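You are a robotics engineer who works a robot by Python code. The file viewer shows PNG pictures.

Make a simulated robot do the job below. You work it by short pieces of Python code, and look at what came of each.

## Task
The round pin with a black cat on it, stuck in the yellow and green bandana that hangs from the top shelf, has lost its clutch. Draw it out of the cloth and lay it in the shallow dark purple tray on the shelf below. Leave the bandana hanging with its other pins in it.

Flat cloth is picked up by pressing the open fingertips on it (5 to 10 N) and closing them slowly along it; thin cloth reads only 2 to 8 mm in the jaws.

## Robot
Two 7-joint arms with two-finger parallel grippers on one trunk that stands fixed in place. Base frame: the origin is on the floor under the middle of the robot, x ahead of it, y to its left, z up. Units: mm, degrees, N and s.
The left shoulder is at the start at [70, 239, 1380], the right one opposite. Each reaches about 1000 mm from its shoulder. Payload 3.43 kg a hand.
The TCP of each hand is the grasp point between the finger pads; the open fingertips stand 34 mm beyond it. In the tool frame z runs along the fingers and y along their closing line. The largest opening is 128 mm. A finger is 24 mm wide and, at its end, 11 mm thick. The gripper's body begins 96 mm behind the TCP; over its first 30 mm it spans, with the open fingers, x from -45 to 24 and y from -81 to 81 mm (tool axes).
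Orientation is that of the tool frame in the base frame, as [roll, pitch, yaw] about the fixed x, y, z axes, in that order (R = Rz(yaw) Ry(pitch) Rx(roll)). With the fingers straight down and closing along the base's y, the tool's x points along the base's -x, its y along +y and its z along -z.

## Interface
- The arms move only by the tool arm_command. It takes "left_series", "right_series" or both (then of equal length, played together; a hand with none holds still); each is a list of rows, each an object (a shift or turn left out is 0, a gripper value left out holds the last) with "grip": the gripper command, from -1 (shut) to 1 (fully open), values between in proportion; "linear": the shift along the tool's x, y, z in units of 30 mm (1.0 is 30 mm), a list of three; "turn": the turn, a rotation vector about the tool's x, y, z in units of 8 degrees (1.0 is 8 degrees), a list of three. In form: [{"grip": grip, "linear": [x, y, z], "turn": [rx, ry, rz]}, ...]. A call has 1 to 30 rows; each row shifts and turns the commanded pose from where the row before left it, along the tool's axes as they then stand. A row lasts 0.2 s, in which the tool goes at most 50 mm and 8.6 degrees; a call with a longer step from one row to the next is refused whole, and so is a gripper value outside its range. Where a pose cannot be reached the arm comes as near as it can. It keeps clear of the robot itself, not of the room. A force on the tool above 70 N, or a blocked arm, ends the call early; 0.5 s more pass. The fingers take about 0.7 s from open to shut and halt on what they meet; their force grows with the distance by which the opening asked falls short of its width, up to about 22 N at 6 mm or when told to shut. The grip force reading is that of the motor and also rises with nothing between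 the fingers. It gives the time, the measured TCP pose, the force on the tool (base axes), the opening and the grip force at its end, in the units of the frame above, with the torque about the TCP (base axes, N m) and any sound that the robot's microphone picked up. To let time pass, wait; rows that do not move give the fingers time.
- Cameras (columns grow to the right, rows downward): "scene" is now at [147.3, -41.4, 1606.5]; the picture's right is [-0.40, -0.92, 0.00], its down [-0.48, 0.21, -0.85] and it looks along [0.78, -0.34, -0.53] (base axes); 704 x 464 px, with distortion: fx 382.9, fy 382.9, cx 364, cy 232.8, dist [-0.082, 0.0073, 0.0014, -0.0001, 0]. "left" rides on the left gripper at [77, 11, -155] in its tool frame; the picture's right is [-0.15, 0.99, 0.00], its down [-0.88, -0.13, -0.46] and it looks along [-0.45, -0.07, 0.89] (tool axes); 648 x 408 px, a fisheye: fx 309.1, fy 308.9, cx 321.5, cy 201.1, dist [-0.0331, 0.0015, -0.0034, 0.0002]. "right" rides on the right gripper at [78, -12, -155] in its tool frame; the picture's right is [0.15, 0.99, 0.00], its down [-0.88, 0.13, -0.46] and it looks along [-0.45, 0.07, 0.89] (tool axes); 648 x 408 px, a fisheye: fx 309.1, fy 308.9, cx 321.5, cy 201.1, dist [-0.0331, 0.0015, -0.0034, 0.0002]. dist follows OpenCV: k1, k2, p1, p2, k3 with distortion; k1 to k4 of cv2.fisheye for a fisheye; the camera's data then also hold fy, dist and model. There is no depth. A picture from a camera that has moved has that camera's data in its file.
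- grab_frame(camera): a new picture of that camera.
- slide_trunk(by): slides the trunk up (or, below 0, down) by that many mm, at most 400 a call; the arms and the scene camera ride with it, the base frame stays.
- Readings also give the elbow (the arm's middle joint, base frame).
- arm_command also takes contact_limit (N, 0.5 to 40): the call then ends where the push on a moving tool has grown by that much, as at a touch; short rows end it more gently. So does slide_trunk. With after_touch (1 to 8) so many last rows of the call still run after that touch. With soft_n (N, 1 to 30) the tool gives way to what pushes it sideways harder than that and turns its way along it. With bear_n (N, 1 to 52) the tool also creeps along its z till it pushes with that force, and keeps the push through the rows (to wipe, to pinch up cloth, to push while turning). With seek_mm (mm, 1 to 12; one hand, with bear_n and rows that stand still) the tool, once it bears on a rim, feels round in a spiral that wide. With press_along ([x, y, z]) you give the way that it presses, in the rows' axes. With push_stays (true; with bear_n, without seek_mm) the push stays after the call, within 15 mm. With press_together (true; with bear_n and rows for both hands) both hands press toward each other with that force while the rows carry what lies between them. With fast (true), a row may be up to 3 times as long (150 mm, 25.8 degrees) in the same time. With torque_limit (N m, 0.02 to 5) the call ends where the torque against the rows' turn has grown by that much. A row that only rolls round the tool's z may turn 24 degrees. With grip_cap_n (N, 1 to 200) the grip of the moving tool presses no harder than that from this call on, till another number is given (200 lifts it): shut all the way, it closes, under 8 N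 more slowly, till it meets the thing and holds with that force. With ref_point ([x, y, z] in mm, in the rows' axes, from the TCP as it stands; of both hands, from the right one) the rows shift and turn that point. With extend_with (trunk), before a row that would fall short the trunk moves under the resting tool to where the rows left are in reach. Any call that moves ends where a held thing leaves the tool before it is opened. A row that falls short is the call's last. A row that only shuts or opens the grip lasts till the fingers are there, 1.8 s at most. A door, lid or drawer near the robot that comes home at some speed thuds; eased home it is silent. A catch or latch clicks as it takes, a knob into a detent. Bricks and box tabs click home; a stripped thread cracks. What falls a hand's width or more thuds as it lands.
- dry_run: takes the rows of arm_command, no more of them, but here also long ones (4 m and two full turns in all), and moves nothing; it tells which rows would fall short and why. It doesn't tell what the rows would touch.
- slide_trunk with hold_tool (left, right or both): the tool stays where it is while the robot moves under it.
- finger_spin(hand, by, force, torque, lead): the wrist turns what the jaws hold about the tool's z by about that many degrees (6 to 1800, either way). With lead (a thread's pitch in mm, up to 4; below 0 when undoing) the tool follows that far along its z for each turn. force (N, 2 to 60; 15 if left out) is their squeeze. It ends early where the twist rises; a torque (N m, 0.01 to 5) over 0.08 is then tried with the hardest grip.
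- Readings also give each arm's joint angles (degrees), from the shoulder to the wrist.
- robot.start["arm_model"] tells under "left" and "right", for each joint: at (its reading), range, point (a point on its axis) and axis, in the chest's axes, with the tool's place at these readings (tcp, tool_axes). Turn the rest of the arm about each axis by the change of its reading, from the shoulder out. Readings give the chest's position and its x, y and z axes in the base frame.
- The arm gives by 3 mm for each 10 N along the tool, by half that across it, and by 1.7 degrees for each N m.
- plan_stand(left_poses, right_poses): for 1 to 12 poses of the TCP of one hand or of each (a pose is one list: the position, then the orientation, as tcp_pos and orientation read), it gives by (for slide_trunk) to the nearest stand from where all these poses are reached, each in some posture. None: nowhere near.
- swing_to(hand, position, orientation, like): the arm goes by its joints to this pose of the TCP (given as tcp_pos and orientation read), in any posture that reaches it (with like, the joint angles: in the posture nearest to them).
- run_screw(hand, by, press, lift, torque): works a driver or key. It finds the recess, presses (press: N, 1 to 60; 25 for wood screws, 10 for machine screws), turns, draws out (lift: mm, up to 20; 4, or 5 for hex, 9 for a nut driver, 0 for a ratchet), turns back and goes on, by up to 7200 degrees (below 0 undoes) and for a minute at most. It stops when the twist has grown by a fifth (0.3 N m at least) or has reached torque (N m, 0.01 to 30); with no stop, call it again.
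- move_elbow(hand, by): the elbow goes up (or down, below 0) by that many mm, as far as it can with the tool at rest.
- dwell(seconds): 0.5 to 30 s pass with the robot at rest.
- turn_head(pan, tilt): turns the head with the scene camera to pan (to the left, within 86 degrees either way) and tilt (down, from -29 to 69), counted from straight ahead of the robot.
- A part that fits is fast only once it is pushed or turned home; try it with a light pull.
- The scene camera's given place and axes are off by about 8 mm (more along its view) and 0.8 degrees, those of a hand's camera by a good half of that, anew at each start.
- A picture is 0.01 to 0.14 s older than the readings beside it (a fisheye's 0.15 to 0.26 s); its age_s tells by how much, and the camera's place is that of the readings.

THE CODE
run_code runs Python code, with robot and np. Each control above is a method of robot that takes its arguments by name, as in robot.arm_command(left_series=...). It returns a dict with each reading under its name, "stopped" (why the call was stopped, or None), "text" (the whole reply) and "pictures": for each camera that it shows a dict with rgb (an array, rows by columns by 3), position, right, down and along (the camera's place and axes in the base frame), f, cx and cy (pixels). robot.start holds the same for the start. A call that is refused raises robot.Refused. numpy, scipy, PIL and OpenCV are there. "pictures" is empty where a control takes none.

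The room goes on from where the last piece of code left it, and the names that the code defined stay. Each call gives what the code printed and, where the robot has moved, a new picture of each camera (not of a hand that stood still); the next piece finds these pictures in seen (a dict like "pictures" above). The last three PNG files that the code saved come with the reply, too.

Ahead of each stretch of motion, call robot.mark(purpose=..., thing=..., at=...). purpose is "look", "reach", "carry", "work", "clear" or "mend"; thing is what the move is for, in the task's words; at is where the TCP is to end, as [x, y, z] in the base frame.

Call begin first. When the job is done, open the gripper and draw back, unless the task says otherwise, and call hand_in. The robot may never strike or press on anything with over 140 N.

Request:
begin()

```text
The code runs in /workdir/runs/start0.
time_s: 0.0
left_tcp_pos: [597.5, -54.6, 1432.3]
left_orientation: [-180.0, 0.0, -179.9]
left_wrist_force: [0.5, 0.2, -0.3]
left_wrist_torque: [-0.01, -0.05, 0.02]
left_grip_width: 127.8
left_grasp_force: 0.0
left_joint angles: [124.2, 4.2, -98.6, 70.7, -56.2, 96.0, -114.2]
left_elbow: [429.0, 236.0, 1617.9]
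right_tcp_pos: [453.9, -563.1, 1432.3]
right_orientation: [179.9, 0.0, -179.9]
right_wrist_force: [0.1, 0.2, -0.5]
right_wrist_torque: [0.04, 0.01, -0.03]
right_grip_width: 128.0
right_grasp_force: 0.0
right_joint angles: [121.3, -5.5, 81.7, 93.6, 58.1, 98.1, 87.3]
right_elbow: [435.2, -230.6, 1608.6]
trunk travel left (down, up): [-860.0, 80.0]
chest position: [6.4, -1.0, 1377.3]
chest axes: [[1.0, 0.0002, -0.0043], [-0.0002, 1.0, 0.0011], [0.0043, -0.0011, 1.0]]
head pan, tilt: [-23.7, 31.7]
at 0 s; pictures: scene, right, left
```

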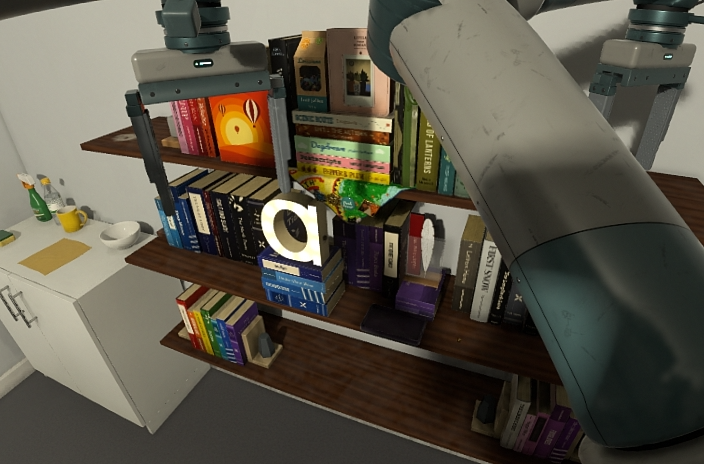

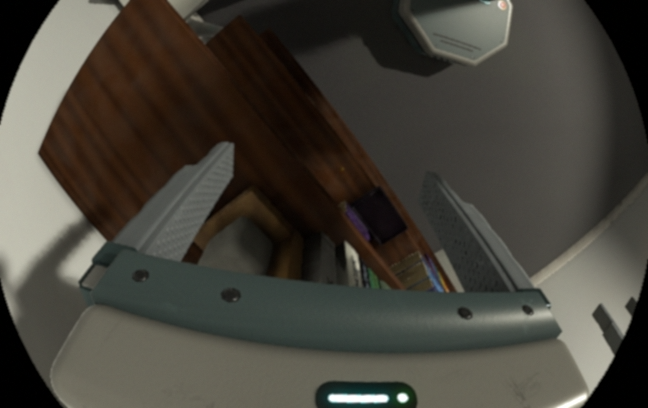

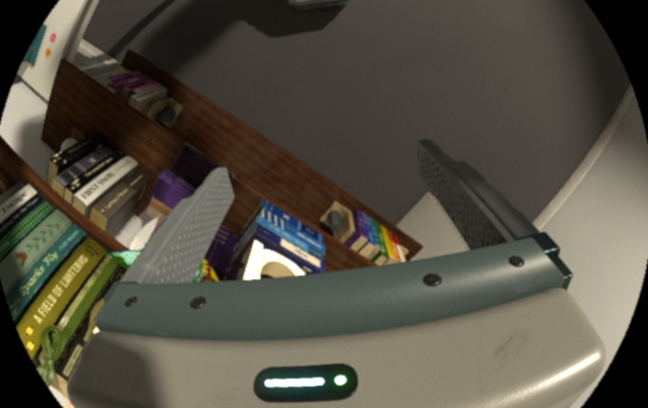

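```python
import cv2, numpy as np
from PIL import Image
S=robot.start
print({k:v for k,v in S.items() if k not in('pictures','text')})
for c,p in S['pictures'].items():
    print(c,{k:v for k,v in p.items() if k!='rgb'})
def crop(p,box,s,name,gam=1.0):
    im=p['rgb'] if isinstance(p,dict) else p
    x0,y0,x1,y1=box
    c=im[y0:y1,x0:x1].astype(np.float32)/255
    c=cv2.resize(c,None,fx=s,fy=s,interpolation=cv2.INTER_CUBIC)
    c=np.clip(c,0,1)**gam
    Image.fromarray((c*255).astype(np.uint8)).save(name)
crop(S['pictures']['scene'],(270,150,430,250),7,'a.png')
crop(S['pictures']['scene'],(230,140,510,380),4,'b.png',0.7)
```

```text
{'stopped': None, 'time_s': 0.0, 'left_tcp_pos': [597.5, -54.6, 1432.3], 'left_orientation': [-180.0, 0.0, -179.9], 'left_wrist_force': [0.5, 0.2, -0.3], 'left_wrist_torque': [-0.01, -0.05, 0.02], 'left_grip_width': 127.8, 'left_grasp_force': 0.0, 'left_joint angles': [124.2, 4.2, -98.6, 70.7, -56.2, 96.0, -114.2], 'left_elbow': [429.0, 236.0, 1617.9], 'right_tcp_pos': [453.9, -563.1, 1432.3], 'right_orientation': [179.9, 0.0, -179.9], 'right_wrist_force': [0.1, 0.2, -0.5], 'right_wrist_torque': [0.04, 0.01, -0.03], 'right_grip_width': 128.0, 'right_grasp_force': 0.0, 'right_joint angles': [121.3, -5.5, 81.7, 93.6, 58.1, 98.1, 87.3], 'right_elbow': [435.2, -230.6, 1608.6], 'trunk travel left (down, up)': [-860.0, 80.0], 'chest position': [6.4, -1.0, 1377.3], 'chest axes': [[1.0, 0.0002, -0.0043], [-0.0002, 1.0, 0.0011], [0.0043, -0.0011, 1.0]], 'head pan, tilt': [-23.7, 31.7], 'arm_model': {'left': {'at': [124.15, 4.23, -98.62, 70.71, -56.19, 95.99, -114.22], 'range': [[-66.0, 170.0], [-23.0, 147.0], [-147.0, 147.0], [2.0, 144.0], [-164.0, 164.0], [-115.0, 115.0], [-172.0, 172.0]], 'point': [[64.0, 164.8, 0.5], [64.0, 241.0, 0.4], [169.8, 250.5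, 72.8], [421.3, 240.6, 239.1], [489.1, 155.9, 269.1], [582.6, -51.5, 294.1], [583.0, -51.6, 239.1]], 'axis': [[0.0, -1.0, 0.0011], [-0.565, 0.0009, 0.8251], [-0.8229, -0.0743, -0.5634], [0.5495, 0.1485, -0.8222], [-0.4085, 0.9062, -0.1093], [0.9113, 0.4116, 0.0067], [-0.0081, 0.0018, 1.0]], 'slides': [False, False, False, False, False, False, False], 'tcp': [584.5, -51.9, 58.1], 'tool_axes': [[-1.0, -0.0015, -0.0081], [-0.0015, 1.0, -0.0018], [0.0081, -0.0018, -1.0]]}, 'right': {'at': [121.29, -5.54, 81.68, 93.62, 58.07, 98.05, 87.3], 'range': [[-66.0, 170.0], [-23.0, 147.0], [-147.0, 147.0], [2.0, 144.0], [-164.0, 164.0], [-115.0, 115.0], [-172.0, 172.0]], 'point': [[64.0, -161.8, 0.8], [64.0, -237.9, 0.9], [173.1, -225.4, 67.8], [427.6, -228.5, 229.6], [450.1, -333.8, 262.1], [439.2, -560.2, 294.4], [439.6, -560.2, 239.4]], 'axis': [[0.0, -1.0, 0.0011], [0.5231, -0.0009, -0.8523], [0.8483, 0.0971, 0.5206], [0.5295, -0.1449, -0.8358], [-0.0478, -0.9888, 0.1412], [0.9989, -0.0472, 0.0082], [0.0081, -0.0015, -1.0]], 'slides': [False, False, False, False, False, False, False], 'tcp': [441.1, -560.5, 58.5], 'tool_axes': [[-1.0, 0.0, -0.0081], [0.0, 1.0, -0.0015], [0.0081, -0.0015, -1.0]]}}}
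scene {'position': array([ 147.3,  -41.4, 1606.5]), 'right': array([-4.022e-01, -9.156e-01,  7.000e-04]), 'down': array([-0.4843,  0.2121, -0.8488]), 'along': array([ 0.777 , -0.3417, -0.5287]), 'f': 382.9, 'cx': 364.0, 'cy': 232.8, 'fy': 382.9, 'dist': array([-0.082 ,  0.0073,  0.0014, -0.0001,  0.    ]), 'model': 'radial', 'age_s': 0.087}
right {'position': array([ 377.3, -575.4, 1587.6]), 'right': array([-1.458e-01,  9.893e-01,  7.000e-04]), 'down': array([0.8808, 0.1295, 0.4555]), 'along': array([ 0.4506,  0.067 , -0.8902]), 'f': 309.1, 'cx': 321.5, 'cy': 201.1, 'fy': 308.9, 'dist': array([-0.0331,  0.0015, -0.0034,  0.0002]), 'model': 'fisheye', 'age_s': 0.223}
left {'position': array([ 518.9,  -44.4, 1588.5]), 'right': array([ 1.448e-01,  9.895e-01, -1.000e-04]), 'down': array([ 0.8805, -0.1287,  0.4562]), 'along': array([ 0.4514, -0.0662, -0.8899]), 'f': 309.1, 'cx': 321.5, 'cy': 201.1, 'fy': 308.9, 'dist': array([-0.0331,  0.0015, -0.0034,  0.0002]), 'model': 'fisheye', 'age_s': 0.23}
at 0 s; pictures: a.png, b.png
```

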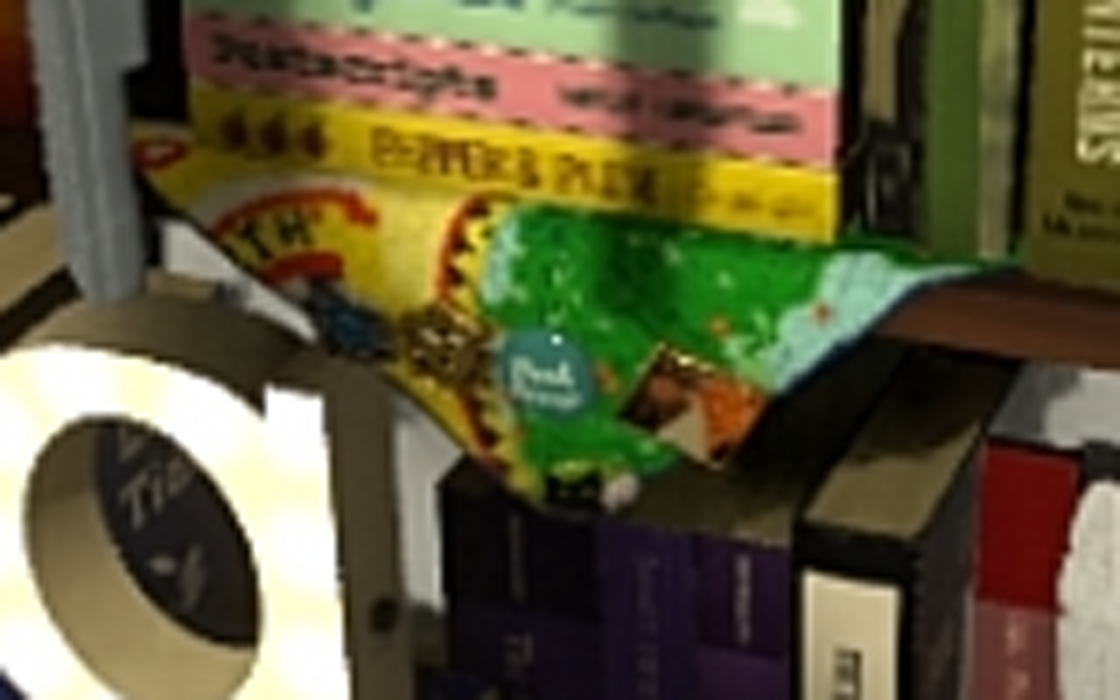

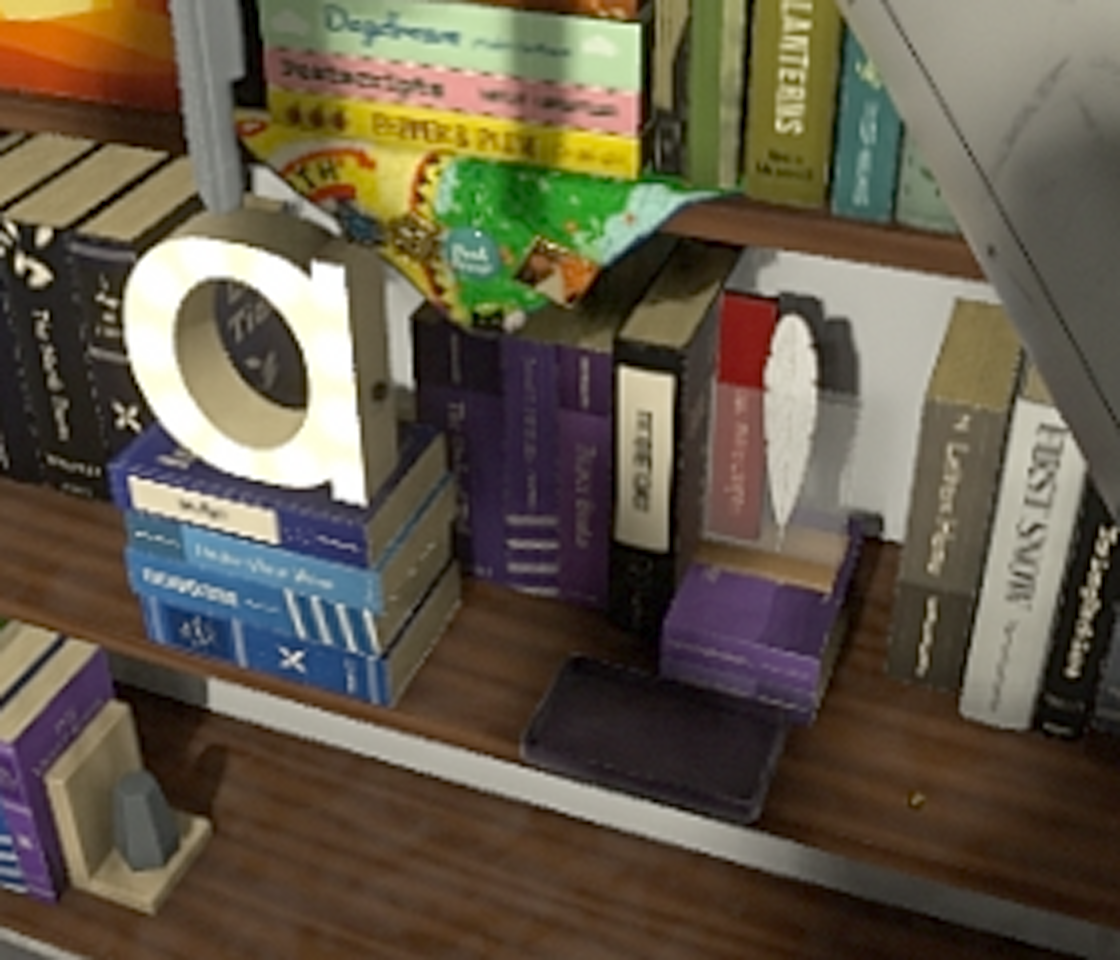

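```python
from scipy.spatial.transform import Rotation as Rot
def ray(p,u,v):
    K=np.array([[p['f'],0,p['cx']],[0,p['fy'],p['cy']],[0,0,1.]])
    pt=np.array([[[u,v]]],float)
    if p['model']=='fisheye': n=cv2.fisheye.undistortPoints(pt,K,np.array(p['dist'],float))[0,0]
    else: n=cv2.undistortPoints(pt,K,np.array(p['dist'],float))[0,0]
    d=n[0]*np.array(p['right'])+n[1]*np.array(p['down'])+np.array(p['along'])
    return np.array(p['position'],float),d/np.linalg.norm(d)
def proj(p,X):
    X=np.atleast_2d(np.array(X,float))-p['position']
    c=np.stack([X@p['right'],X@p['down'],X@p['along']],1)
    K=np.array([[p['f'],0,p['cx']],[0,p['fy'],p['cy']],[0,0,1.]])
    if p['model']=='fisheye': r=cv2.fisheye.projectPoints(c[None],np.zeros(3),np.zeros(3),K,np.array(p['dist'],float))[0]
    else: r=cv2.projectPoints(c,np.zeros(3),np.zeros(3),K,np.array(p['dist'],float))[0]
    return r.reshape(-1,2)
def tri(*obs):
    A=np.zeros((3,3));b=np.zeros(3);R=[ray(*o) for o in obs]
    for o,d in R:
        M=np.eye(3)-np.outer(d,d);A+=M;b+=M@o
    X=np.linalg.solve(A,b)
    return X,[round(float(np.linalg.norm(np.cross(X-o,d))),1) for o,d in R]
def atz(p,u,v,z):
    o,d=ray(p,u,v);return o+d*(z-o[2])/d[2]
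P0=S['pictures']
crop(P0['left'],(100,110,340,290),5,'a.png',0.6)
crop(P0['right'],(290,140,470,300),6,'b.png',0.5)
crop(P0['scene'],(0,0,704,464),2,'c.png',0.7)
```

```text
at 0 s; pictures: a.png, b.png, c.png
```

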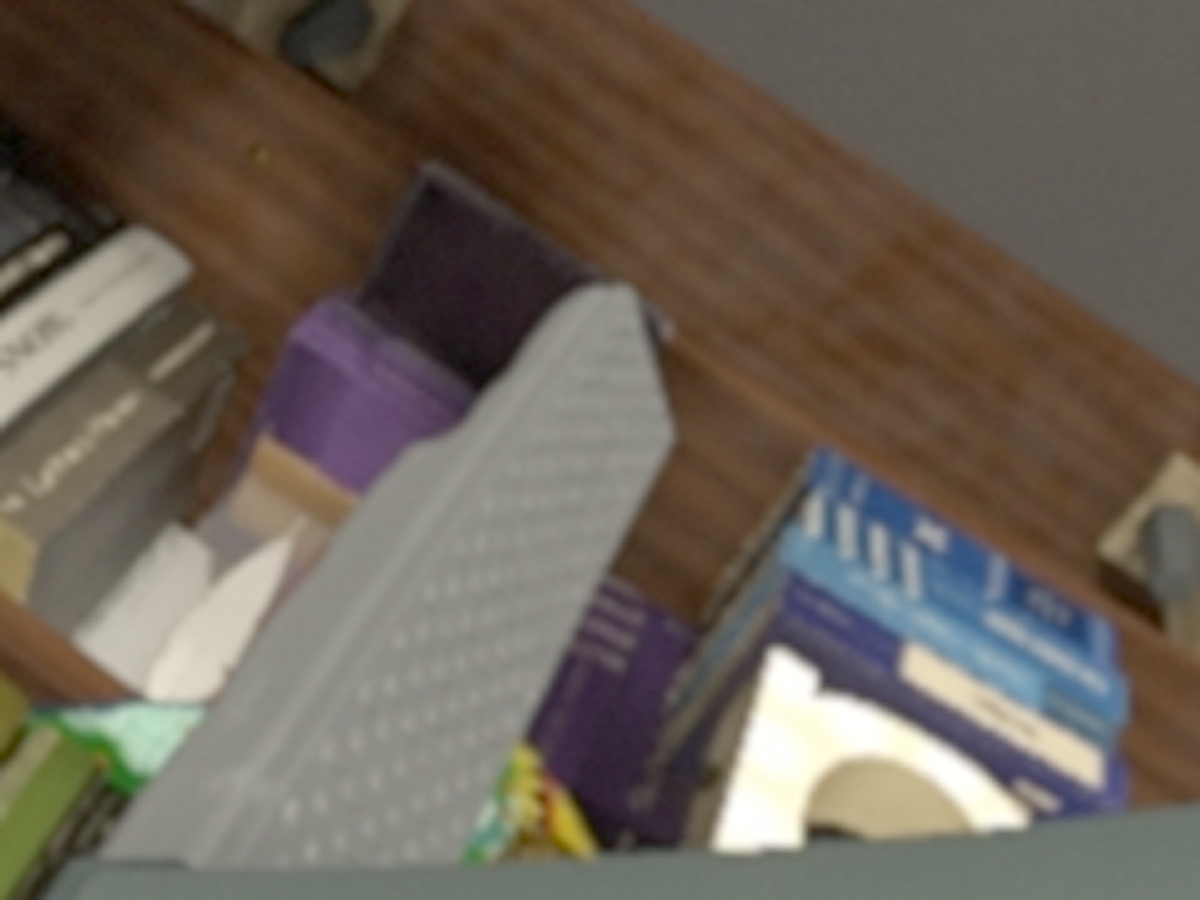

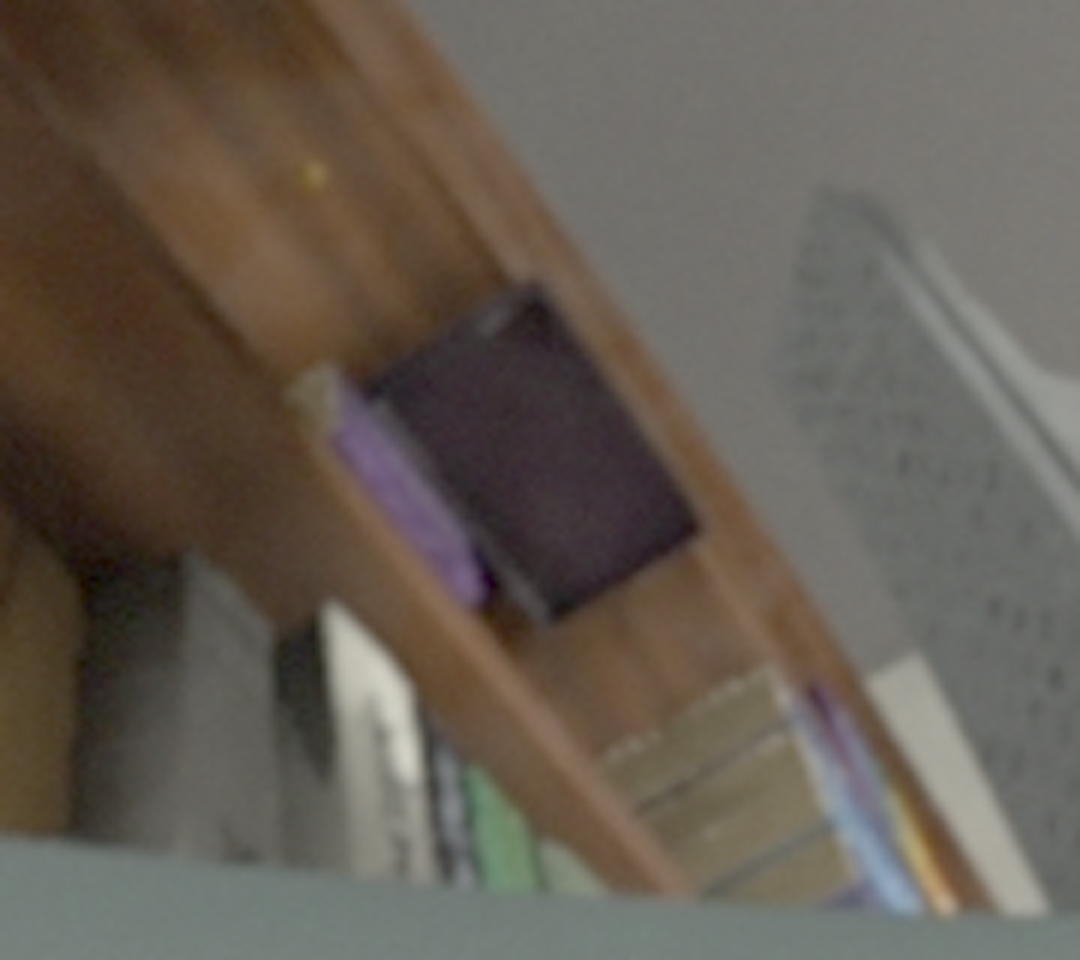

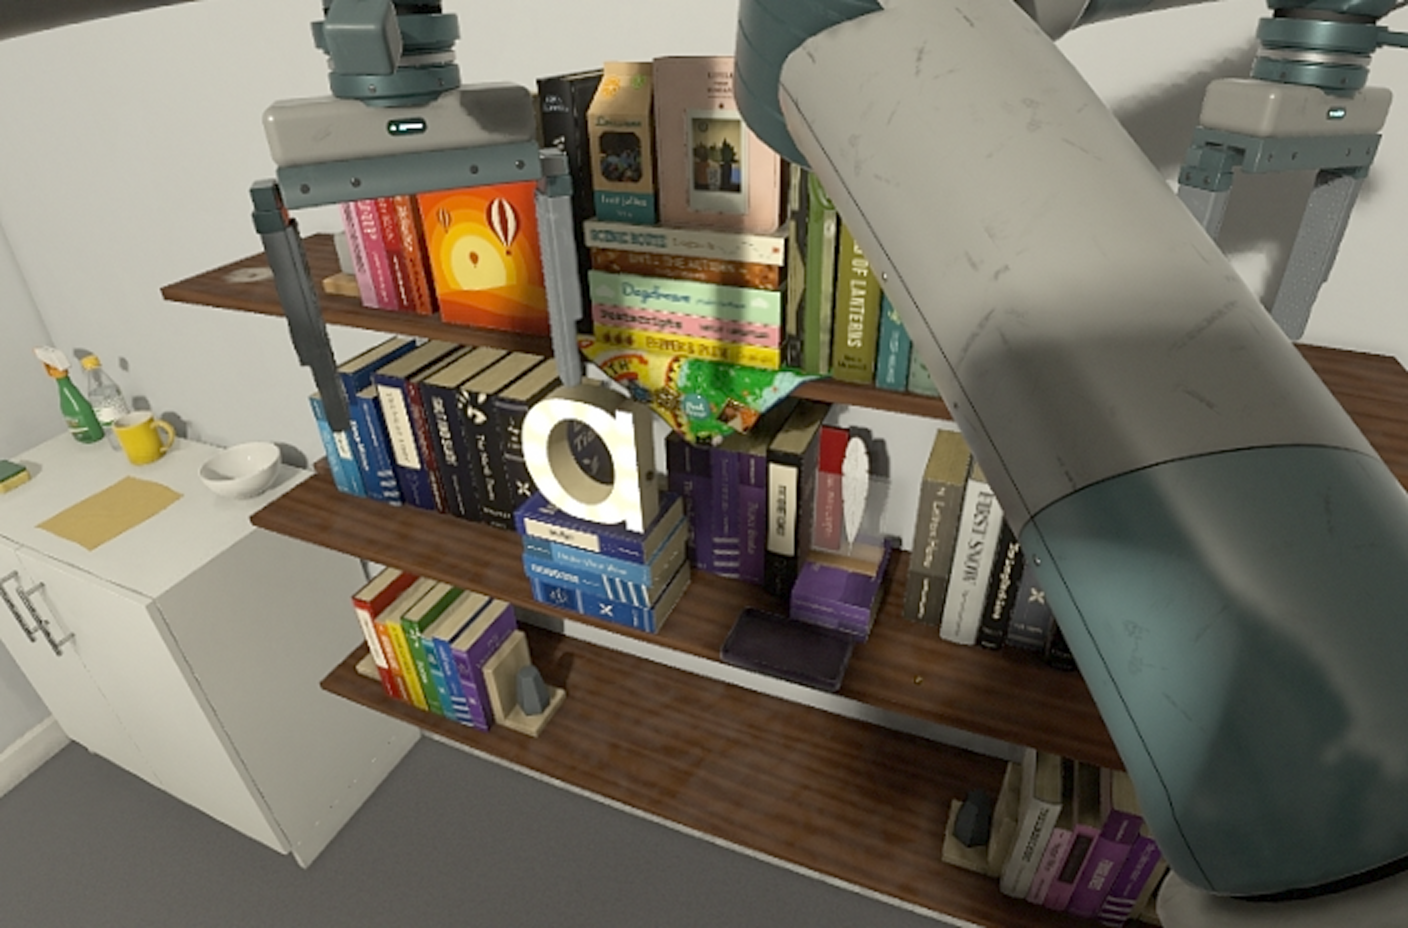

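```python
def px(box,s,u,v): return (box[0]+(u+.5)/s-.5, box[1]+(v+.5)/s-.5)
sc=lambda u,v:(P0['scene'],*px((230,140),4,u,v))
sa=lambda u,v:(P0['scene'],*px((270,150),7,u,v))
lf=lambda u,v:(P0['left'],*px((100,110),5,u,v))
rt=lambda u,v:(P0['right'],*px((290,140),6,u,v))
np.set_printoptions(precision=1,suppress=True)
print('clutch',tri(sc(916,799),lf(262,153),rt(313,175)))
print('tray FR',tri(sc(757,815),lf(428,163),rt(535,278)))
print('tray FL',tri(sc(521,740),lf(675,325),rt(703,530)))
print('tray BL',tri(sc(570,654),rt(548,625)))
print('tray BR',tri(sc(792,715),rt(365,390)))
print('blue FR bottom',tri(sc(388,706),lf(818,448),rt(775,668)))
print('x',tri(sc(292,660),lf(931,535)))
print('a foot',tri(sc(366,505),lf(772,648)))
print('feather bottom',tri(sc(779,545),lf(295,535)))
print('bandana right',tri(sc(742,193),lf(28,715)))
```

```text
clutch (array([ 626.1, -491.3,  923. ]), [4.4, 4.1, 1.9])
tray FR (array([ 652. , -397.1,  927. ]), [4.9, 4.9, 0.2])
tray FL (array([ 756.5, -294.4,  929. ]), [6.5, 7.2, 1.6])
tray BL (array([ 807.6, -355.3,  939.1]), [1.2, 1.2])
tray BR (array([ 705.5, -456.9,  938. ]), [0.2, 0.2])
blue FR bottom (array([ 829.5, -236.1,  922. ]), [2.6, 2.3, 1.0])
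x (array([ 882.2, -189.6,  931.7]), [3.0, 3.0])
a foot (array([ 857.6, -240.3, 1057.6]), [2.1, 2.1])
feather bottom (array([ 813.5, -509.5,  975.5]), [0.4, 0.4])
bandana right (array([ 701.9, -389.5, 1302. ]), [0.3, 0.3])
at 0 s; pictures: none, as the robot has not moved
```

```python
s2=lambda u,v:(P0['scene'],*px((0,0),2,u,v))
for z in (1300,):
    a=atz(*s2(162,291),z);b=atz(*sc(960,238),z);c=atz(*sc(742,197),z)
    d=atz(P0['right'],167,0,z); e=atz(*rt(690,885),z); f=atz(*lf(0,585),z)
    print(a,b,c,d,e,f,np.degrees(np.arctan2(*(a-b)[1::-1])),np.degrees(np.arctan2(*(e-d)[1::-1])))
z=918
a=atz(*s2(251,516),z);b=atz(*s2(1120,762),z);print(a,b,np.degrees(np.arctan2(*(a-b)[1::-1])))
th=np.radians(43)
U=np.array([np.cos(th),np.sin(th),0]) # to the left along the shelf
N=np.array([np.sin(th),-np.cos(th),0]) # into the wall
O=np.array([701.9,-389.5,0])
def sh(X): X=np.array(X,float)-O; return np.array([X@U,X@N,X[2]])
def un(u,n,z): return O+u*U+n*N+np.array([0,0,z])
def atn(p,u,v,n=0):
    o,d=ray(p,u,v);return o+d*(n-(o-O)@N)/(d@N)
for nm,q in dict(blue=(345,320),gold=(445,345),teal=(547,375),sq=(698,405),cat=(575,487),white=(620,492),tip=(580,515),L=(130,130)).items():
    X=atn(*sa(*q),-5);print(nm,X,sh(X))
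for X in ([652,-397,927],[756.5,-294.4,929],[807.6,-355.3,939],[705.5,-456.9,938],[829.5,-236.1,922],[857.6,-240.3,1057.6],S['left_tcp_pos'],S['right_tcp_pos'],[70,239,1380],[70,-239,1380],P0['scene']['position']):print(sh(X))
fr=[robot.grab_frame(camera='scene') for i in range(8)]
print(fr[0].keys())
av=np.mean([f['pictures']['scene']['rgb'].astype(float) for f in fr],0)
crop(av,(300,175,400,235),12,'a.png',0.7)
```

```text
[1291.3  262.9 1300. ] [ 626.2 -457.3 1300. ] [ 701.3 -389.  1300. ] [ 326.  -735.6 1300. ] [ 631.8 -428.2 1300. ] [ 660.  -376.4 1300. ] 47.27926201048529 45.14954797962994
[1327.2  267.4  918. ] [ 441.8 -630.1  918. ] 45.38532789948378
blue [ 848.5 -245.9 1248.3] [ 205.2   -5.  1248.3]
gold [ 823.9 -268.9 1246.6] [ 171.5   -5.  1246.6]
teal [ 799.5 -291.7 1243.5] [ 138.1   -5.  1243.5]
sq [ 764.4 -324.3 1243.7] [  90.2   -5.  1243.7]
cat [ 793.3 -297.4 1207.6] [ 129.7   -5.  1207.6]
white [ 782.5 -307.5 1209.2] [ 114.9   -5.  1209.2]
tip [ 792.2 -298.4 1198.2] [ 128.2   -5.  1198.2]
L [ 900.1 -197.9 1298.4] [ 275.6   -5.  1298.4]
[-41.6 -28.5 927. ]
[104.8 -32.3 929. ]
[100.6  47.1 939. ]
[-43.3  51.7 938. ]
[197.9 -25.2 922. ]
[ 215.6   -2.9 1057.6]
[ 152.  -316.1 1432.3]
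[-299.8  -42.2 1432.3]
[ -33.5 -890.6 1380. ]
[-359.5 -541.  1380. ]
[-168.2 -632.8 1606.5]
dict_keys(['stopped', 'text', 'taken', 'pictures'])
at 0 s; pictures: a.png
```

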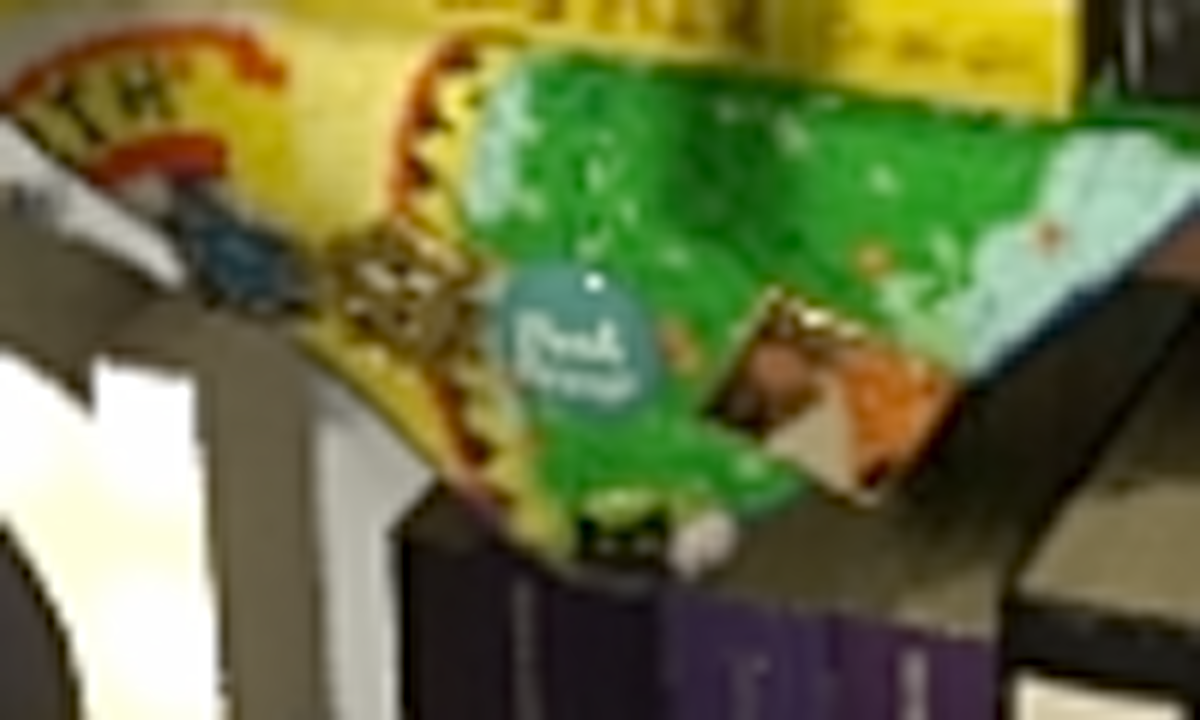

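```python
th=np.radians(45.3)
U=np.array([np.cos(th),np.sin(th),0]);N=np.array([np.sin(th),-np.cos(th),0]);Z=np.array([0,0,1.])
def Rof(o): return Rot.from_euler('xyz',o,degrees=True).as_matrix()
def eul(R): return Rot.from_matrix(R).as_euler('xyz',degrees=True)
def Rtool(pitch=0,yaw=0,roll=0):
    # pitch: down; yaw: to the left; camera below at roll 0
    R=np.stack([-Z,U,N],1)
    return Rot.from_rotvec(Z*np.radians(yaw)).as_matrix()@Rot.from_rotvec(U*np.radians(pitch)).as_matrix()@R@Rot.from_rotvec([0,0,np.radians(roll)]).as_matrix()
def g(w): return float(np.clip(w/64-1,-1,1))
def pose(r,h='left'): return np.array(r[h+'_tcp_pos'],float),Rof(r[h+'_orientation'])
def torows(ps,Rs,gs=None):
    rows=[]
    for k in range(len(ps)-1):
        r={'linear':(Rs[k].T@(ps[k+1]-ps[k])/30).tolist(),'turn':(Rot.from_matrix(Rs[k].T@Rs[k+1]).as_rotvec(degrees=True)/8).tolist()}
        if gs is not None: r['grip']=g(gs[k+1])
        rows.append(r)
    return rows
def ease(n):
    t=(np.arange(n)+.5)/n; v=np.minimum(1,np.minimum(t,1-t)/0.25); v=np.sin(v*np.pi/2)
    return np.r_[0,np.cumsum(v)/v.sum()]
def line(p0,R0,p1,R1,n,w0=None,w1=None):
    s=ease(n);rv=Rot.from_matrix(R0.T@R1).as_rotvec()
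    ps=[p0+(p1-p0)*x for x in s];Rs=[R0@Rot.from_rotvec(rv*x).as_matrix() for x in s]
    return torows(ps,Rs,None if w1 is None else [w0+(w1-w0)*x for x in s])
cat=atn(*sa(580,490),-5);print(cat,sh(cat))
print(Rtool(30))
p0,R0=pose(S)
p1=un(sh(cat)[0],-150,1215);R1=Rtool(0)
rows=line(p0,R0,p1,R1,18,128,50)
print(p1,eul(R1))
print(robot.dry_run(left_series=rows)['text'])
print(robot.dry_run(left_series=rows+[{'linear':[0,0,4]}])['text'])
print(sh(atz(P0['right'],240,240,1350)),sh(atz(P0['right'],252,187,1315)),sh([454,-633,1398]))
```

```text
[ 786.9 -296.5 1210.1] [ 125.9   -5.  1210.1]
[[-0.4  0.7  0.6]
 [ 0.4  0.7 -0.6]
 [-0.9 -0.  -0.5]]
solution.py:74: UserWarning: Gimbal lock detected. Setting third angle to zero since it is not possible to uniquely determine all angles.
[ 683.9 -194.5 1215. ] [44.7 90.   0. ]
left hand would fall short: row 14, 15, 16, 17, 18 (row 14: joint 5 at its end (1 is at the shoulder); short by 15.0 mm and 5.0 degrees; another posture of the arm reaches the last pose; with extend_with the robot looks for a place from which the rows are in reach)
left hand would fall short: row 14, 15, 16, 17, 18, 19 (row 14: joint 5 at its end (1 is at the shoulder); short by 15.0 mm and 5.0 degrees; another posture of the arm reaches the last pose; with extend_with the robot looks for a place from which the rows are in reach)
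[-276.5   60.2 1350. ] [-302.5   29.1 1315. ] [-347.5   -4.9 1398. ]
at 0 s; pictures: scene
```

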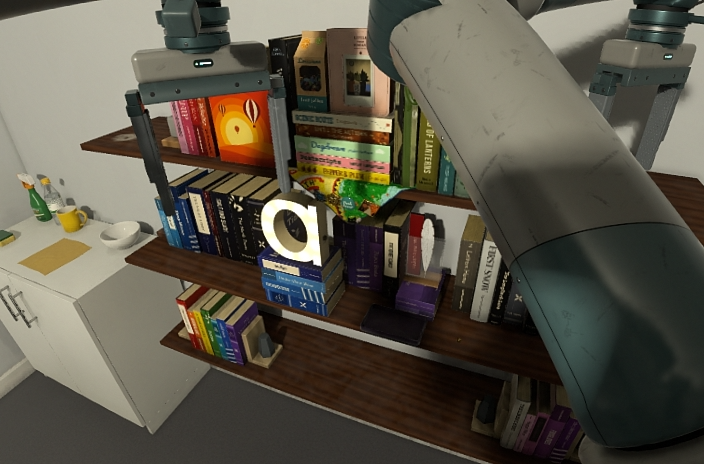

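```python
import warnings;warnings.filterwarnings('ignore')
from scipy.optimize import least_squares
AM=S['arm_model']
def fk(h,q,ch=None):
    m=AM[h];ch=ch or S
    pts=[np.array(x,float) for x in m['point']]+[np.array(m['tcp'],float)]
    ax=[np.array(x,float) for x in m['axis']];T=np.array(m['tool_axes']).T
    for i in range(7):
        R=Rot.from_rotvec(ax[i]/np.linalg.norm(ax[i])*np.radians(q[i]-m['at'][i])).as_matrix()
        for j in range(i+1,8): pts[j]=pts[i]+R@(pts[j]-pts[i])
        for j in range(i+1,7): ax[j]=R@ax[j]
        T=R@T
    C=np.array(ch['chest axes']).T;c=np.array(ch['chest position'])
    return [c+C@p for p in pts],C@T
def ik(h,p,R,q0,w=0.02):
    lo,hi=np.array(AM[h]['range']).T
    def f(q):
        P,T=fk(h,q);return np.r_[P[-1]-p,5*Rot.from_matrix(T.T@R).as_rotvec(degrees=True),w*(q-q0)]
    r=least_squares(f,np.clip(q0,lo+1,hi-1),bounds=(lo,hi));return r.x,np.linalg.norm(r.fun[:6])
q0=np.array(S['left_joint angles'])
rng=np.random.default_rng(0)
for roll in (0,180):
    print('roll',roll)
    for i in range(10):
        qs=q0+rng.normal(0,1,7)*[20,20,30,10,90,90,90]*(i>0)
        q,e=ik('left',un(126,-40,1210),Rtool(0,0,roll),qs)
        if e<2:print(q,fk('left',q)[0][3])
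for pitch,roll in ((0,179),(0,-179),(0,90),(0,-90),(10,0),(20,0),(30,0)):
    rows=line(p0,R0,p1,Rtool(pitch,0,roll),28,128,50)
    print(pitch,roll,robot.dry_run(left_series=rows+[{'linear':[0,0,4]}])['text'])
```

```text
roll 0
[ 49.4  -7.6 -52.2  74.8   2.6 -23.7  30.8] [ 403.1  157.7 1118.5]
[ 53.6  -4.8 -59.7  74.8  -4.9 -23.8  46.6] [ 421.8  176.3 1138.9]
roll 180
[ 67.2  -0.  -82.   74.8 -21.7 -28.3 -92.7] [ 467.   207.5 1215.8]
[  53.7   -4.7  -59.9   74.8   -5.1  -23.9 -133. ] [ 422.3  176.7 1139.5]
[  84.    -1.6 -108.7   74.8  -28.3  -37.6  -57. ] [ 494.3  197.1 1322.5]
[  64.1   -0.6  -77.1   74.8  -18.9  -26.9 -100.7] [ 458.7  203.7 1197.3]
[ 69.2   0.2 -85.3  74.8 -23.2 -29.2 -87.7] [ 472.1  209.  1228.4]
[ 102.2  -14.5 -141.8   74.8  -23.5  -50.3  -20.7] [ 476.4  113.3 1439. ]
0 179 every row is in reach
0 -179 every row is in reach
0 90 left hand would fall short: row 21, 22, 23, 24, 25, 26, 27, 28, 29 (row 21: joint 5 at its end (1 is at the shoulder); short by 6.0 mm and 3.0 degrees; another posture of the arm reaches the last pose; with extend_with the robot looks for a place from which the rows are in reach)
0 -90 every row is in reach
10 0 left hand would fall short: row 25, 26, 27, 28, 29 (row 25: joint 5 at its end (1 is at the shoulder); short by 10.0 mm and 3.0 degrees; another posture of the arm reaches the last pose; with extend_with the robot looks for a place from which the rows are in reach)
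20 0 every row is in reach
30 0 every row is in reach
at 0 s; pictures: scene
```

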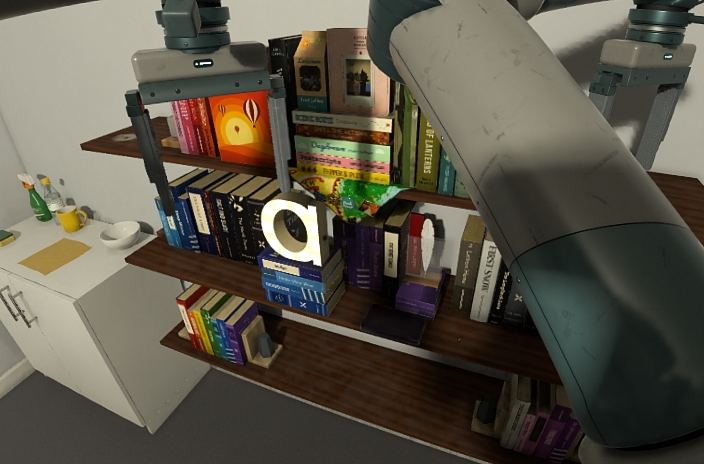

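```python
p1=un(126,-110,1270);R1=Rtool(0)
q1,e=ik('left',p1,R1,np.array([55,-3,-62,80,-5,-24,47.]));print(q1,e)
for s in np.linspace(0,1,11):
    P,T=fk('left',q0+(q1-q0)*s);print(round(s,1),sh(P[-1]+34*T[:,2]),sh(P[5]),sh(P[3]),T[:,2])
q=q1
for p,R in ((un(126,-38,1210),Rtool(0)),(un(126,-120,1210),Rtool(0)),(un(100,-120,1150),Rtool(15)),(un(60,-90,1070),Rtool(35)),(un(30,-40,1000),Rtool(55)),(un(30,-10,960),Rtool(65))):
    q,e=ik('left',p,R,q);print(q,e,sh(fk('left',q)[0][5]))
print(eul(R1),np.abs(Rof([0,90,-44.7])-R1).max(),np.abs(Rof(eul(R1))-R1).max())
```

```text
[ 55.7   3.7 -61.3  94.9   0.4 -37.6  47.5] 0.0031785129699584374
0.0 [ 161.2 -315.3 1399.3] [ 160.4 -316.3 1669.3] [ 254.5 -636.6 1615.2] [ 0. -0. -1.]
0.1 [  83.3 -273.  1361.5] [ 160.4 -302.4 1618.5] [ 271.6 -618.5 1572.6] [-0.1 -0.3 -1. ]
0.2 [   8.6 -240.1 1351.7] [ 158.3 -293.5 1570. ] [ 285.1 -604.1 1527.6] [-0.2 -0.5 -0.8]
0.3 [ -50.  -212.  1365.7] [ 154.7 -289.  1524.1] [ 295.1 -593.5 1480.5] [-0.3 -0.7 -0.6]
0.4 [ -83.5 -184.9 1393.8] [ 150.1 -288.4 1481. ] [ 301.3 -587.  1432.1] [-0.3 -0.9 -0.3]
0.5 [ -88.1 -156.4 1423.4] [ 145.2 -291.3 1440.5] [ 303.6 -584.5 1383. ] [-0.3 -1.  -0.1]
0.6 [ -65.6 -127.  1441.8] [ 140.3 -297.3 1402.6] [ 302.1 -586.1 1333.8] [-0.1 -1.   0.1]
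0.7 [ -22.7  -99.4 1438.8] [ 135.7 -305.9 1367. ] [ 296.7 -591.8 1285.1] [ 0.1 -1.   0.3]
0.8 [  30.8  -78.2 1408.6] [ 131.8 -317.  1333.2] [ 287.5 -601.6 1237.6] [ 0.4 -0.9  0.3]
0.9 [  83.6  -68.8 1350.6] [ 128.5 -330.4 1301. ] [ 274.7 -615.2 1191.9] [ 0.6 -0.8  0.2]
1.0 [ 126.  -76. 1270.] [ 126.  -346.  1269.9] [ 258.2 -632.6 1148.6] [ 0.7 -0.7  0. ]
[ 54.   -4.8 -60.2  74.3  -5.4 -23.6  47.7] 0.0047612038282224345 [ 126.  -274.  1209.9]
[ 48.9   4.3 -60.8  93.7  -4.9 -32.6  47.2] 0.0030426699239798458 [ 126.  -356.  1209.9]
[ 52.6   3.5 -67.2  93.2   6.9 -44.9  44. ] 0.002800732353980316 [ 100. -348. 1211.]
[ 57.   -5.5 -71.6  78.9  22.5 -54.9  37.1] 0.003959838595408659 [  60.  -283.4 1205.3]
[ 68.1 -23.  -83.6  41.1  51.5 -51.9  24.9] 0.12439141654508679 [  30.  -175.6 1193.3]
[ 69.2 -23.  -90.   37.4  62.2 -50.4  21.1] 55.37931140456063 [  45.4 -175.4 1172.7]
[44.7 90.   0. ] 1.1102230246251565e-16 1.1102230246251565e-16
at 0 s; pictures: none, as the robot has not moved
```

```python
poses=[(un(126,-110,1270),Rtool(0)),(un(126,-38,1210),Rtool(0)),(un(126,-120,1210),Rtool(0)),(un(100,-120,1150),Rtool(15)),(un(60,-90,1070),Rtool(35)),(un(30,-40,1000),Rtool(55)),(un(30,-5,960),Rtool(70))]
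print(robot.plan_stand(left_poses=[list(p)+list(eul(R)) for p,R in poses])['text'])
for dz in (200,260,320):
  for qi in ([55,-3,-62,80,-5,-24,47.],[70,0,-70,80,-130,24,-150.]):
    q=np.array(qi);print(dz)
    for p,R in poses:
        q,e=ik('left',p+Z*dz,R,q);print(q,round(e,1),sh(fk('left',q)[0][3]-Z*dz))
  qr,e=ik('right',pose(S,'right')[0]+Z*dz,pose(S,'right')[1],np.array(S['right_joint angles']));print('R',qr,e,sh(fk('right',qr)[0][3]-Z*dz))
```

```text
by: None
200
[ 76.4   2.  -57.2  95.5  19.2 -50.6  45.6] 0.0 [ 290.5 -583.3 1094. ]
[ 73.3  -4.3 -59.5  80.1  14.2 -38.7  44.3] 0.0 [ 250.1 -556.5 1071.5]
[ 69.5   3.6 -58.5  99.1  13.6 -49.   46.4] 0.0 [ 289.5 -600.7 1043.4]
[ 72.2   2.1 -62.6  98.5  24.4 -60.1  44.4] 0.0 [ 284.3 -588.4 1060.8]
[ 75.   -6.6 -66.   84.9  37.4 -69.5  38.8] 0.0 [ 236.5 -543.9 1081.5]
[ 78.7 -22.4 -64.7  52.2  48.8 -73.6  23.7] 0.0 [ 135.  -487.4 1115.8]
[ 89.4 -23.  -90.   41.5  81.6 -64.3  21.2] 56.0 [ 131.3 -481.6 1173.4]
200
[  75.4    1.3  -55.7   95.5 -160.7   51.1 -136.2] 0.0 [ 286.2 -581.2 1087.3]
[  66.3   -9.4  -47.9   80.1 -164.    41.5 -151.9] 0.1 [ 212.3 -546.8 1029.7]
[  56.3   -8.1  -39.3   99.1 -164.    54.7 -160.8] 0.1 [ 202.3 -576.   964.8]
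[  57.4   -9.3  -42.5   98.5 -160.9   68.9 -159.5] 0.0 [ 196.  -567.3  972.2]
[  61.   -16.   -46.    84.9 -156.6   80.1 -159.8] 0.0 [ 160.5 -533.1 1000.7]
[  77.4  -23.   -62.2   52.2 -133.8   74.8 -157.4] 0.0 [ 130.7 -487.1 1109.2]
[  89.4  -23.   -90.    41.5  -98.4   64.3 -158.8] 56.1 [ 131.3 -481.6 1173.4]
R [139.9   2.3  85.6  58.   45.3 115.  107.3] 0.01571473073054414 [-180.1 -325.9 1505.6]
260
[ 82.7   0.9 -55.2  92.6  24.9 -52.6  44.2] 0.0 [ 290.  -573.8 1081.4]
[ 79.2  -5.1 -58.   78.5  20.1 -41.3  42.5] 0.0 [ 252.2 -547.1 1055.5]
[ 75.8   2.7 -56.6  97.6  19.2 -51.9  45.5] 0.0 [ 293.9 -587.7 1029.8]
[ 78.3   1.1 -60.3  97.   29.8 -62.9  43.8] 0.0 [ 286.8 -576.8 1046.4]
[ 80.8  -7.5 -63.6  83.5  42.2 -72.2  38.3] 0.0 [ 237. -535. 1065.]
[ 85.  -23.  -63.5  50.6  53.6 -76.2  23.5] 0.0 [ 134.4 -482.9 1098.9]
[ 95.2 -23.  -90.   41.2  87.1 -66.6  20.7] 57.0 [ 130.2 -482.7 1152.5]
260
[  83.3    1.4  -56.1   92.6 -155.1   52.2 -134.8] 0.0 [ 292.4 -575.5 1085.6]
[  79.8   -4.7  -58.9   78.5 -160.    41.  -136.4] 0.0 [ 254.4 -548.  1059. ]
[  76.4    3.1  -57.5   97.6 -160.8   51.7 -133.4] 0.0 [ 296.5 -589.  1034. ]
[  79.     1.5  -61.2   97.  -149.9   62.4 -135.2] 0.0 [ 289.3 -578.  1051.1]
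[  81.5   -7.2  -64.5   83.5 -137.2   71.7 -141. ] 0.0 [ 239.1 -535.8 1069.2]
[  85.   -23.   -63.6   50.5 -126.4   76.2 -156.5] 0.0 [ 134.4 -482.9 1099. ]
[  95.2  -23.   -90.    41.2  -92.9   66.6 -159.3] 57.1 [ 130.2 -482.7 1152.5]
R [160.3  15.4 141.   39.8   1.3 115.  139. ] 2.9697828134071043 [-318.2 -346.1 1492.8]
320
[ 88.8  -0.4 -52.8  88.2  30.4 -54.   41.8] 0.0 [ 284.1 -566.7 1068.3]
[ 85.1  -6.2 -55.9  75.3  25.9 -43.2  39.7] 0.0 [ 248.7 -539.5 1040.1]
[ 81.9   1.5 -54.3  94.7  24.8 -54.1  43.9] 0.0 [ 293.1 -577.2 1016.4]
[ 84.2  -0.1 -57.7  94.1  35.2 -65.1  42.4] 0.0 [ 284.3 -567.7 1031.9]
[ 86.6  -8.6 -60.8  80.6  46.8 -74.6  37. ] 0.0 [ 232.6 -528.4 1048.8]
[ 94.4 -23.  -68.3  46.6  65.  -75.1  23.7] 0.0 [ 132.  -483.9 1099.3]
[101.  -23.  -90.   40.2  92.5 -68.7  19.7] 60.6 [ 126.4 -486.5 1130.4]
320
[  91.1    1.3  -56.6   88.2 -148.9   52.1 -134.3] 0.0 [ 292.  -574.6 1084.2]
[  87.2   -4.9  -59.5   75.3 -153.8   41.9 -136.2] 0.0 [ 256.  -544.3 1053.7]
[  84.4    3.2  -57.8   94.7 -155.    52.6 -132. ] 0.0 [ 302.1 -584.  1032.8]
[  86.8    1.5  -61.3   94.1 -143.6   62.9 -134.2] 0.0 [ 292.7 -574.2 1049.7]
[  89.    -7.4  -64.3   80.6 -130.6   72.1 -140.7] 0.0 [ 239.5 -532.8 1064.3]
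[  94.5  -23.   -68.3   46.5 -114.9   75.1 -156.3] 0.0 [ 132.  -483.9 1099.5]
[ 101.   -23.   -90.    40.2  -87.5   68.7 -160.3] 60.6 [ 126.4 -486.5 1130.4]
R [162.6  14.2 141.9  37.1   0.1 115.  139.7] 40.69272761971922 [-322.1 -362.4 1441.5]
at 0 s; pictures: scene
```

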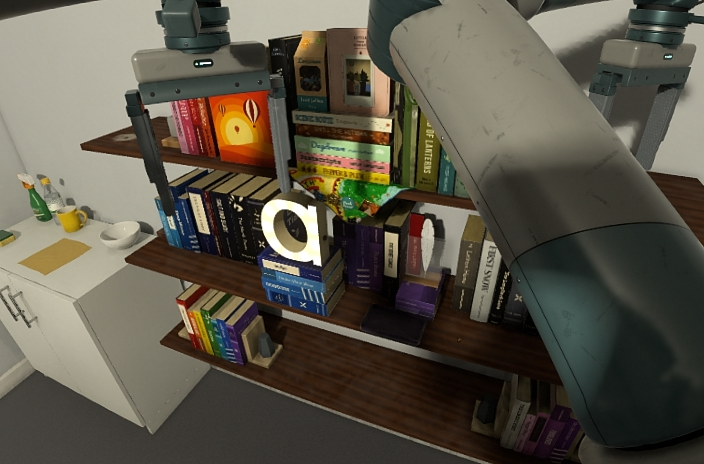

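```python
print(robot.plan_stand(right_poses=[list(p)+list(eul(R)) for p,R in poses])['text'])
qr0=np.array(S['right_joint angles'])
pr0,Rr0=pose(S,'right')
for roll in (0,180):
  for qi in ([70,0,60,100,100,90,0.],[50,0,30,100,0,90,0.]):
    q=np.array(qi);print(roll)
    for p,R in poses:
        q,e=ik('right',p,R@Rot.from_rotvec([0,0,np.radians(roll)]).as_matrix(),q);print(q,round(e,1),fk('right',q)[0][3])
def chain(p,R,L):
    ps=[p]+[a for a,b in L];Rs=[R]+[b for a,b in L];return torows(ps,Rs)
L=[(un(-250,-160,1400),Rtool(70,45)),(un(-30,-130,1260),Rtool(15,45))]+poses
print(robot.dry_run(right_series=chain(pr0,Rr0,L))['text'])
```

```text
by: 0.0
0
[132.6 -23.  147.  116.3 164.   41.5  56.3] 231.3 [ 384.6  -87.8 1628.9]
[123.1 -23.  146.6  96.3 164.   15.9  66.3] 208.8 [ 421.5  -88.  1574.2]
[127.2 -23.  147.  116.1 164.   43.7  58.4] 245.4 [ 406.8  -87.8 1598.2]
[120.3 -23.  147.  112.4 164.   34.7  67.4] 199.9 [ 430.8  -87.8 1556.4]
[110.6 -23.  147.  104.4 164.   21.4  76.7] 113.2 [ 455.7  -87.8 1493.4]
[104.5 -23.  147.   96.1 131.8  10.5 112.6] 12.1 [ 465.8  -87.8 1451.7]
[ 92.9 -21.9 128.8  81.   86.   33.8 165.4] 0.0 [ 478.  -102.9 1377.8]
0
[  30.1  -16.4  -12.9  105.7  105.8   68.1 -143.6] 0.0 [ 303.  -110.9 1039.8]
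[  30.6  -10.4   -8.5   95.5  108.1   62.1 -133.2] 0.0 [ 312.5 -156.6 1032.3]
[  24.4  -15.3  -14.4  103.2  102.3   66.  -135.2] 0.0 [ 268.9 -117.7 1016.3]
[  22.   -17.9   -9.1  107.3  113.1   71.9 -143.5] 0.0 [ 252.3 -102.3 1013.2]
[  23.7  -16.9    2.2  107.4  129.7   81.4 -152.9] 0.0 [ 265.1 -115.2 1015.1]
[  31.   -12.3   15.3   97.2  144.1   90.9 -159.3] 0.0 [ 314.  -155.9 1033.5]
[  39.5   -7.8   22.9   81.   150.6   96.  -160.5] 0.0 [ 364.9 -193.4 1068.1]
180
[ 28.9 -23.   -6.5 105.7 102.2  60.1  34.1] 0.0 [ 288.7  -68.  1049.4]
[ 30.1 -16.4  -1.7  95.5 104.1  54.9  44.3] 0.0 [ 304.6 -117.2 1038.6]
[ 23.  -21.7  -8.  103.2  98.3  58.1  43.2] 0.0 [ 255.4  -76.3 1025.6]
[ 21.3 -23.   -4.2 107.3 110.6  66.   34. ] 0.0 [ 244.   -69.2 1023.1]
[ 24.1 -21.6   7.  107.4 127.4  76.8  23.4] 0.0 [ 263.2  -84.8 1025.9]
[ 32.2 -16.   19.9  97.2 140.8  88.   16.9] 0.0 [ 317.6 -131.6 1042.9]
[ 40.9 -10.6  27.5  81.  146.5  94.   16.2] 0.0 [ 369.7 -175.  1076. ]
180
[ 28.9 -23.   -6.5 105.7 102.2  60.1  34.1] 0.0 [ 288.7  -68.  1049.4]
[ 30.1 -16.4  -1.7  95.5 104.1  54.9  44.3] 0.0 [ 304.6 -117.2 1038.6]
[ 23.  -21.7  -8.  103.2  98.3  58.1  43.2] 0.0 [ 255.4  -76.3 1025.6]
[ 21.3 -23.   -4.2 107.3 110.6  66.   34. ] 0.0 [ 244.   -69.2 1023.1]
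[ 24.1 -21.6   7.  107.4 127.4  76.8  23.4] 0.0 [ 263.2  -84.8 1025.9]
[ 32.2 -16.   19.9  97.2 140.8  88.   16.9] 0.0 [ 317.6 -131.6 1042.9]
[ 40.9 -10.6  27.5  81.  146.5  94.   16.2] 0.0 [ 369.7 -175.  1076. ]
right hand would fall short: row 2, 3, 4, 5, 6, 7, 8, 9 (row 2: joint 4 at its end (1 is at the shoulder); short by 123.0 mm and 26.0 degrees; another posture of the arm reaches the last pose; with extend_with the robot looks for a place from which the rows are in reach)
at 0 s; pictures: scene
```

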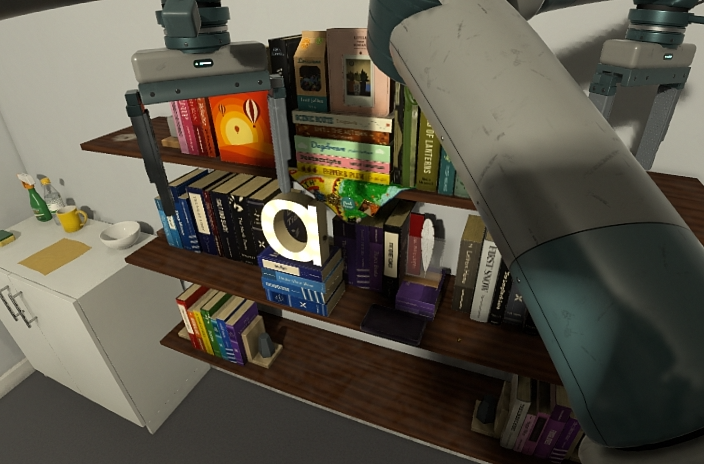

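```python
for X in ([652,-397,927],[756.5,-294.4,929],[807.6,-355.3,939],[705.5,-456.9,938]):print(sh(X))
for dz in (0,100,180):
  for pitch,yaw in ((35,0),(45,0),(55,0),(45,-15),(55,-15),(60,-20),(65,-20)):
    R=Rtool(pitch,yaw);p=un(50,8,935)-34*R[:,2]
    q,e=ik('left',p+Z*dz,R,np.array([68,-15,-80,50,50,-50,25.]));print(dz,pitch,yaw,q,round(e,1))
```

```text
[-40.4 -30.2 927. ]
[106.  -28.1 929. ]
[ 98.7  51.1 939. ]
[-45.4  50.  938. ]
0 35 0 [ 56.8 -18.9 -79.9  41.9  25.3 -29.3  34.8] 0.0
0 45 0 [ 64.8 -23.  -89.9  34.2  49.2 -34.   26.8] 2.7
0 55 0 [ 67.8 -23.  -90.   34.8  58.4 -42.6  21.4] 26.4
0 45 -15 [ 66.2 -23.  -89.5  26.4  81.8 -30.4 -14.9] 4.0
0 55 -15 [ 68.8 -23.  -90.   29.2  77.2 -40.   -7.7] 26.8
0 60 -20 [ 70.2 -23.  -90.   28.8  80.9 -44.5 -14.2] 42.2
0 65 -20 [ 71.  -23.  -90.   30.   79.  -48.4 -11.8] 56.0
100 35 0 [ 63.6 -14.8 -78.1  56.7  28.8 -42.1  37.3] 0.0
100 45 0 [ 69.7 -19.1 -80.3  48.1  44.8 -47.7  29. ] 0.0
100 55 0 [ 77.5 -23.  -90.   38.9  65.7 -50.   23.1] 11.2
100 45 -15 [ 69.4 -18.2 -75.1  42.5  62.6 -44.3  -2.1] 0.0
100 55 -15 [ 78.1 -23.  -89.9  32.6  82.6 -47.4  -4.6] 10.2
100 60 -20 [ 79.3 -23.  -89.9  31.7  86.6 -51.4 -11.5] 27.0
100 65 -20 [ 80.1 -23.  -90.   32.7  85.4 -55.1  -9.6] 42.1
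180 35 0 [ 69.9 -13.7 -76.3  62.8  33.7 -49.3  37.8] 0.0
180 45 0 [ 75.8 -18.  -77.4  53.5  48.1 -54.7  30.1] 0.0
180 55 0 [ 85.6 -23.  -89.9  40.6  72.7 -54.7  23.4] 5.8
180 45 -15 [ 75.3 -16.6 -73.   48.6  63.4 -51.    2.6] 0.0
180 55 -15 [ 85.8 -23.  -89.6  34.   88.  -52.5  -3.3] 4.3
180 60 -20 [ 86.8 -23.  -89.9  32.8  92.1 -56.2 -10.2] 21.8
180 65 -20 [ 87.6 -23.  -90.   33.6  91.2 -59.6  -8.7] 37.6
at 0 s; pictures: none, as the robot has not moved
```

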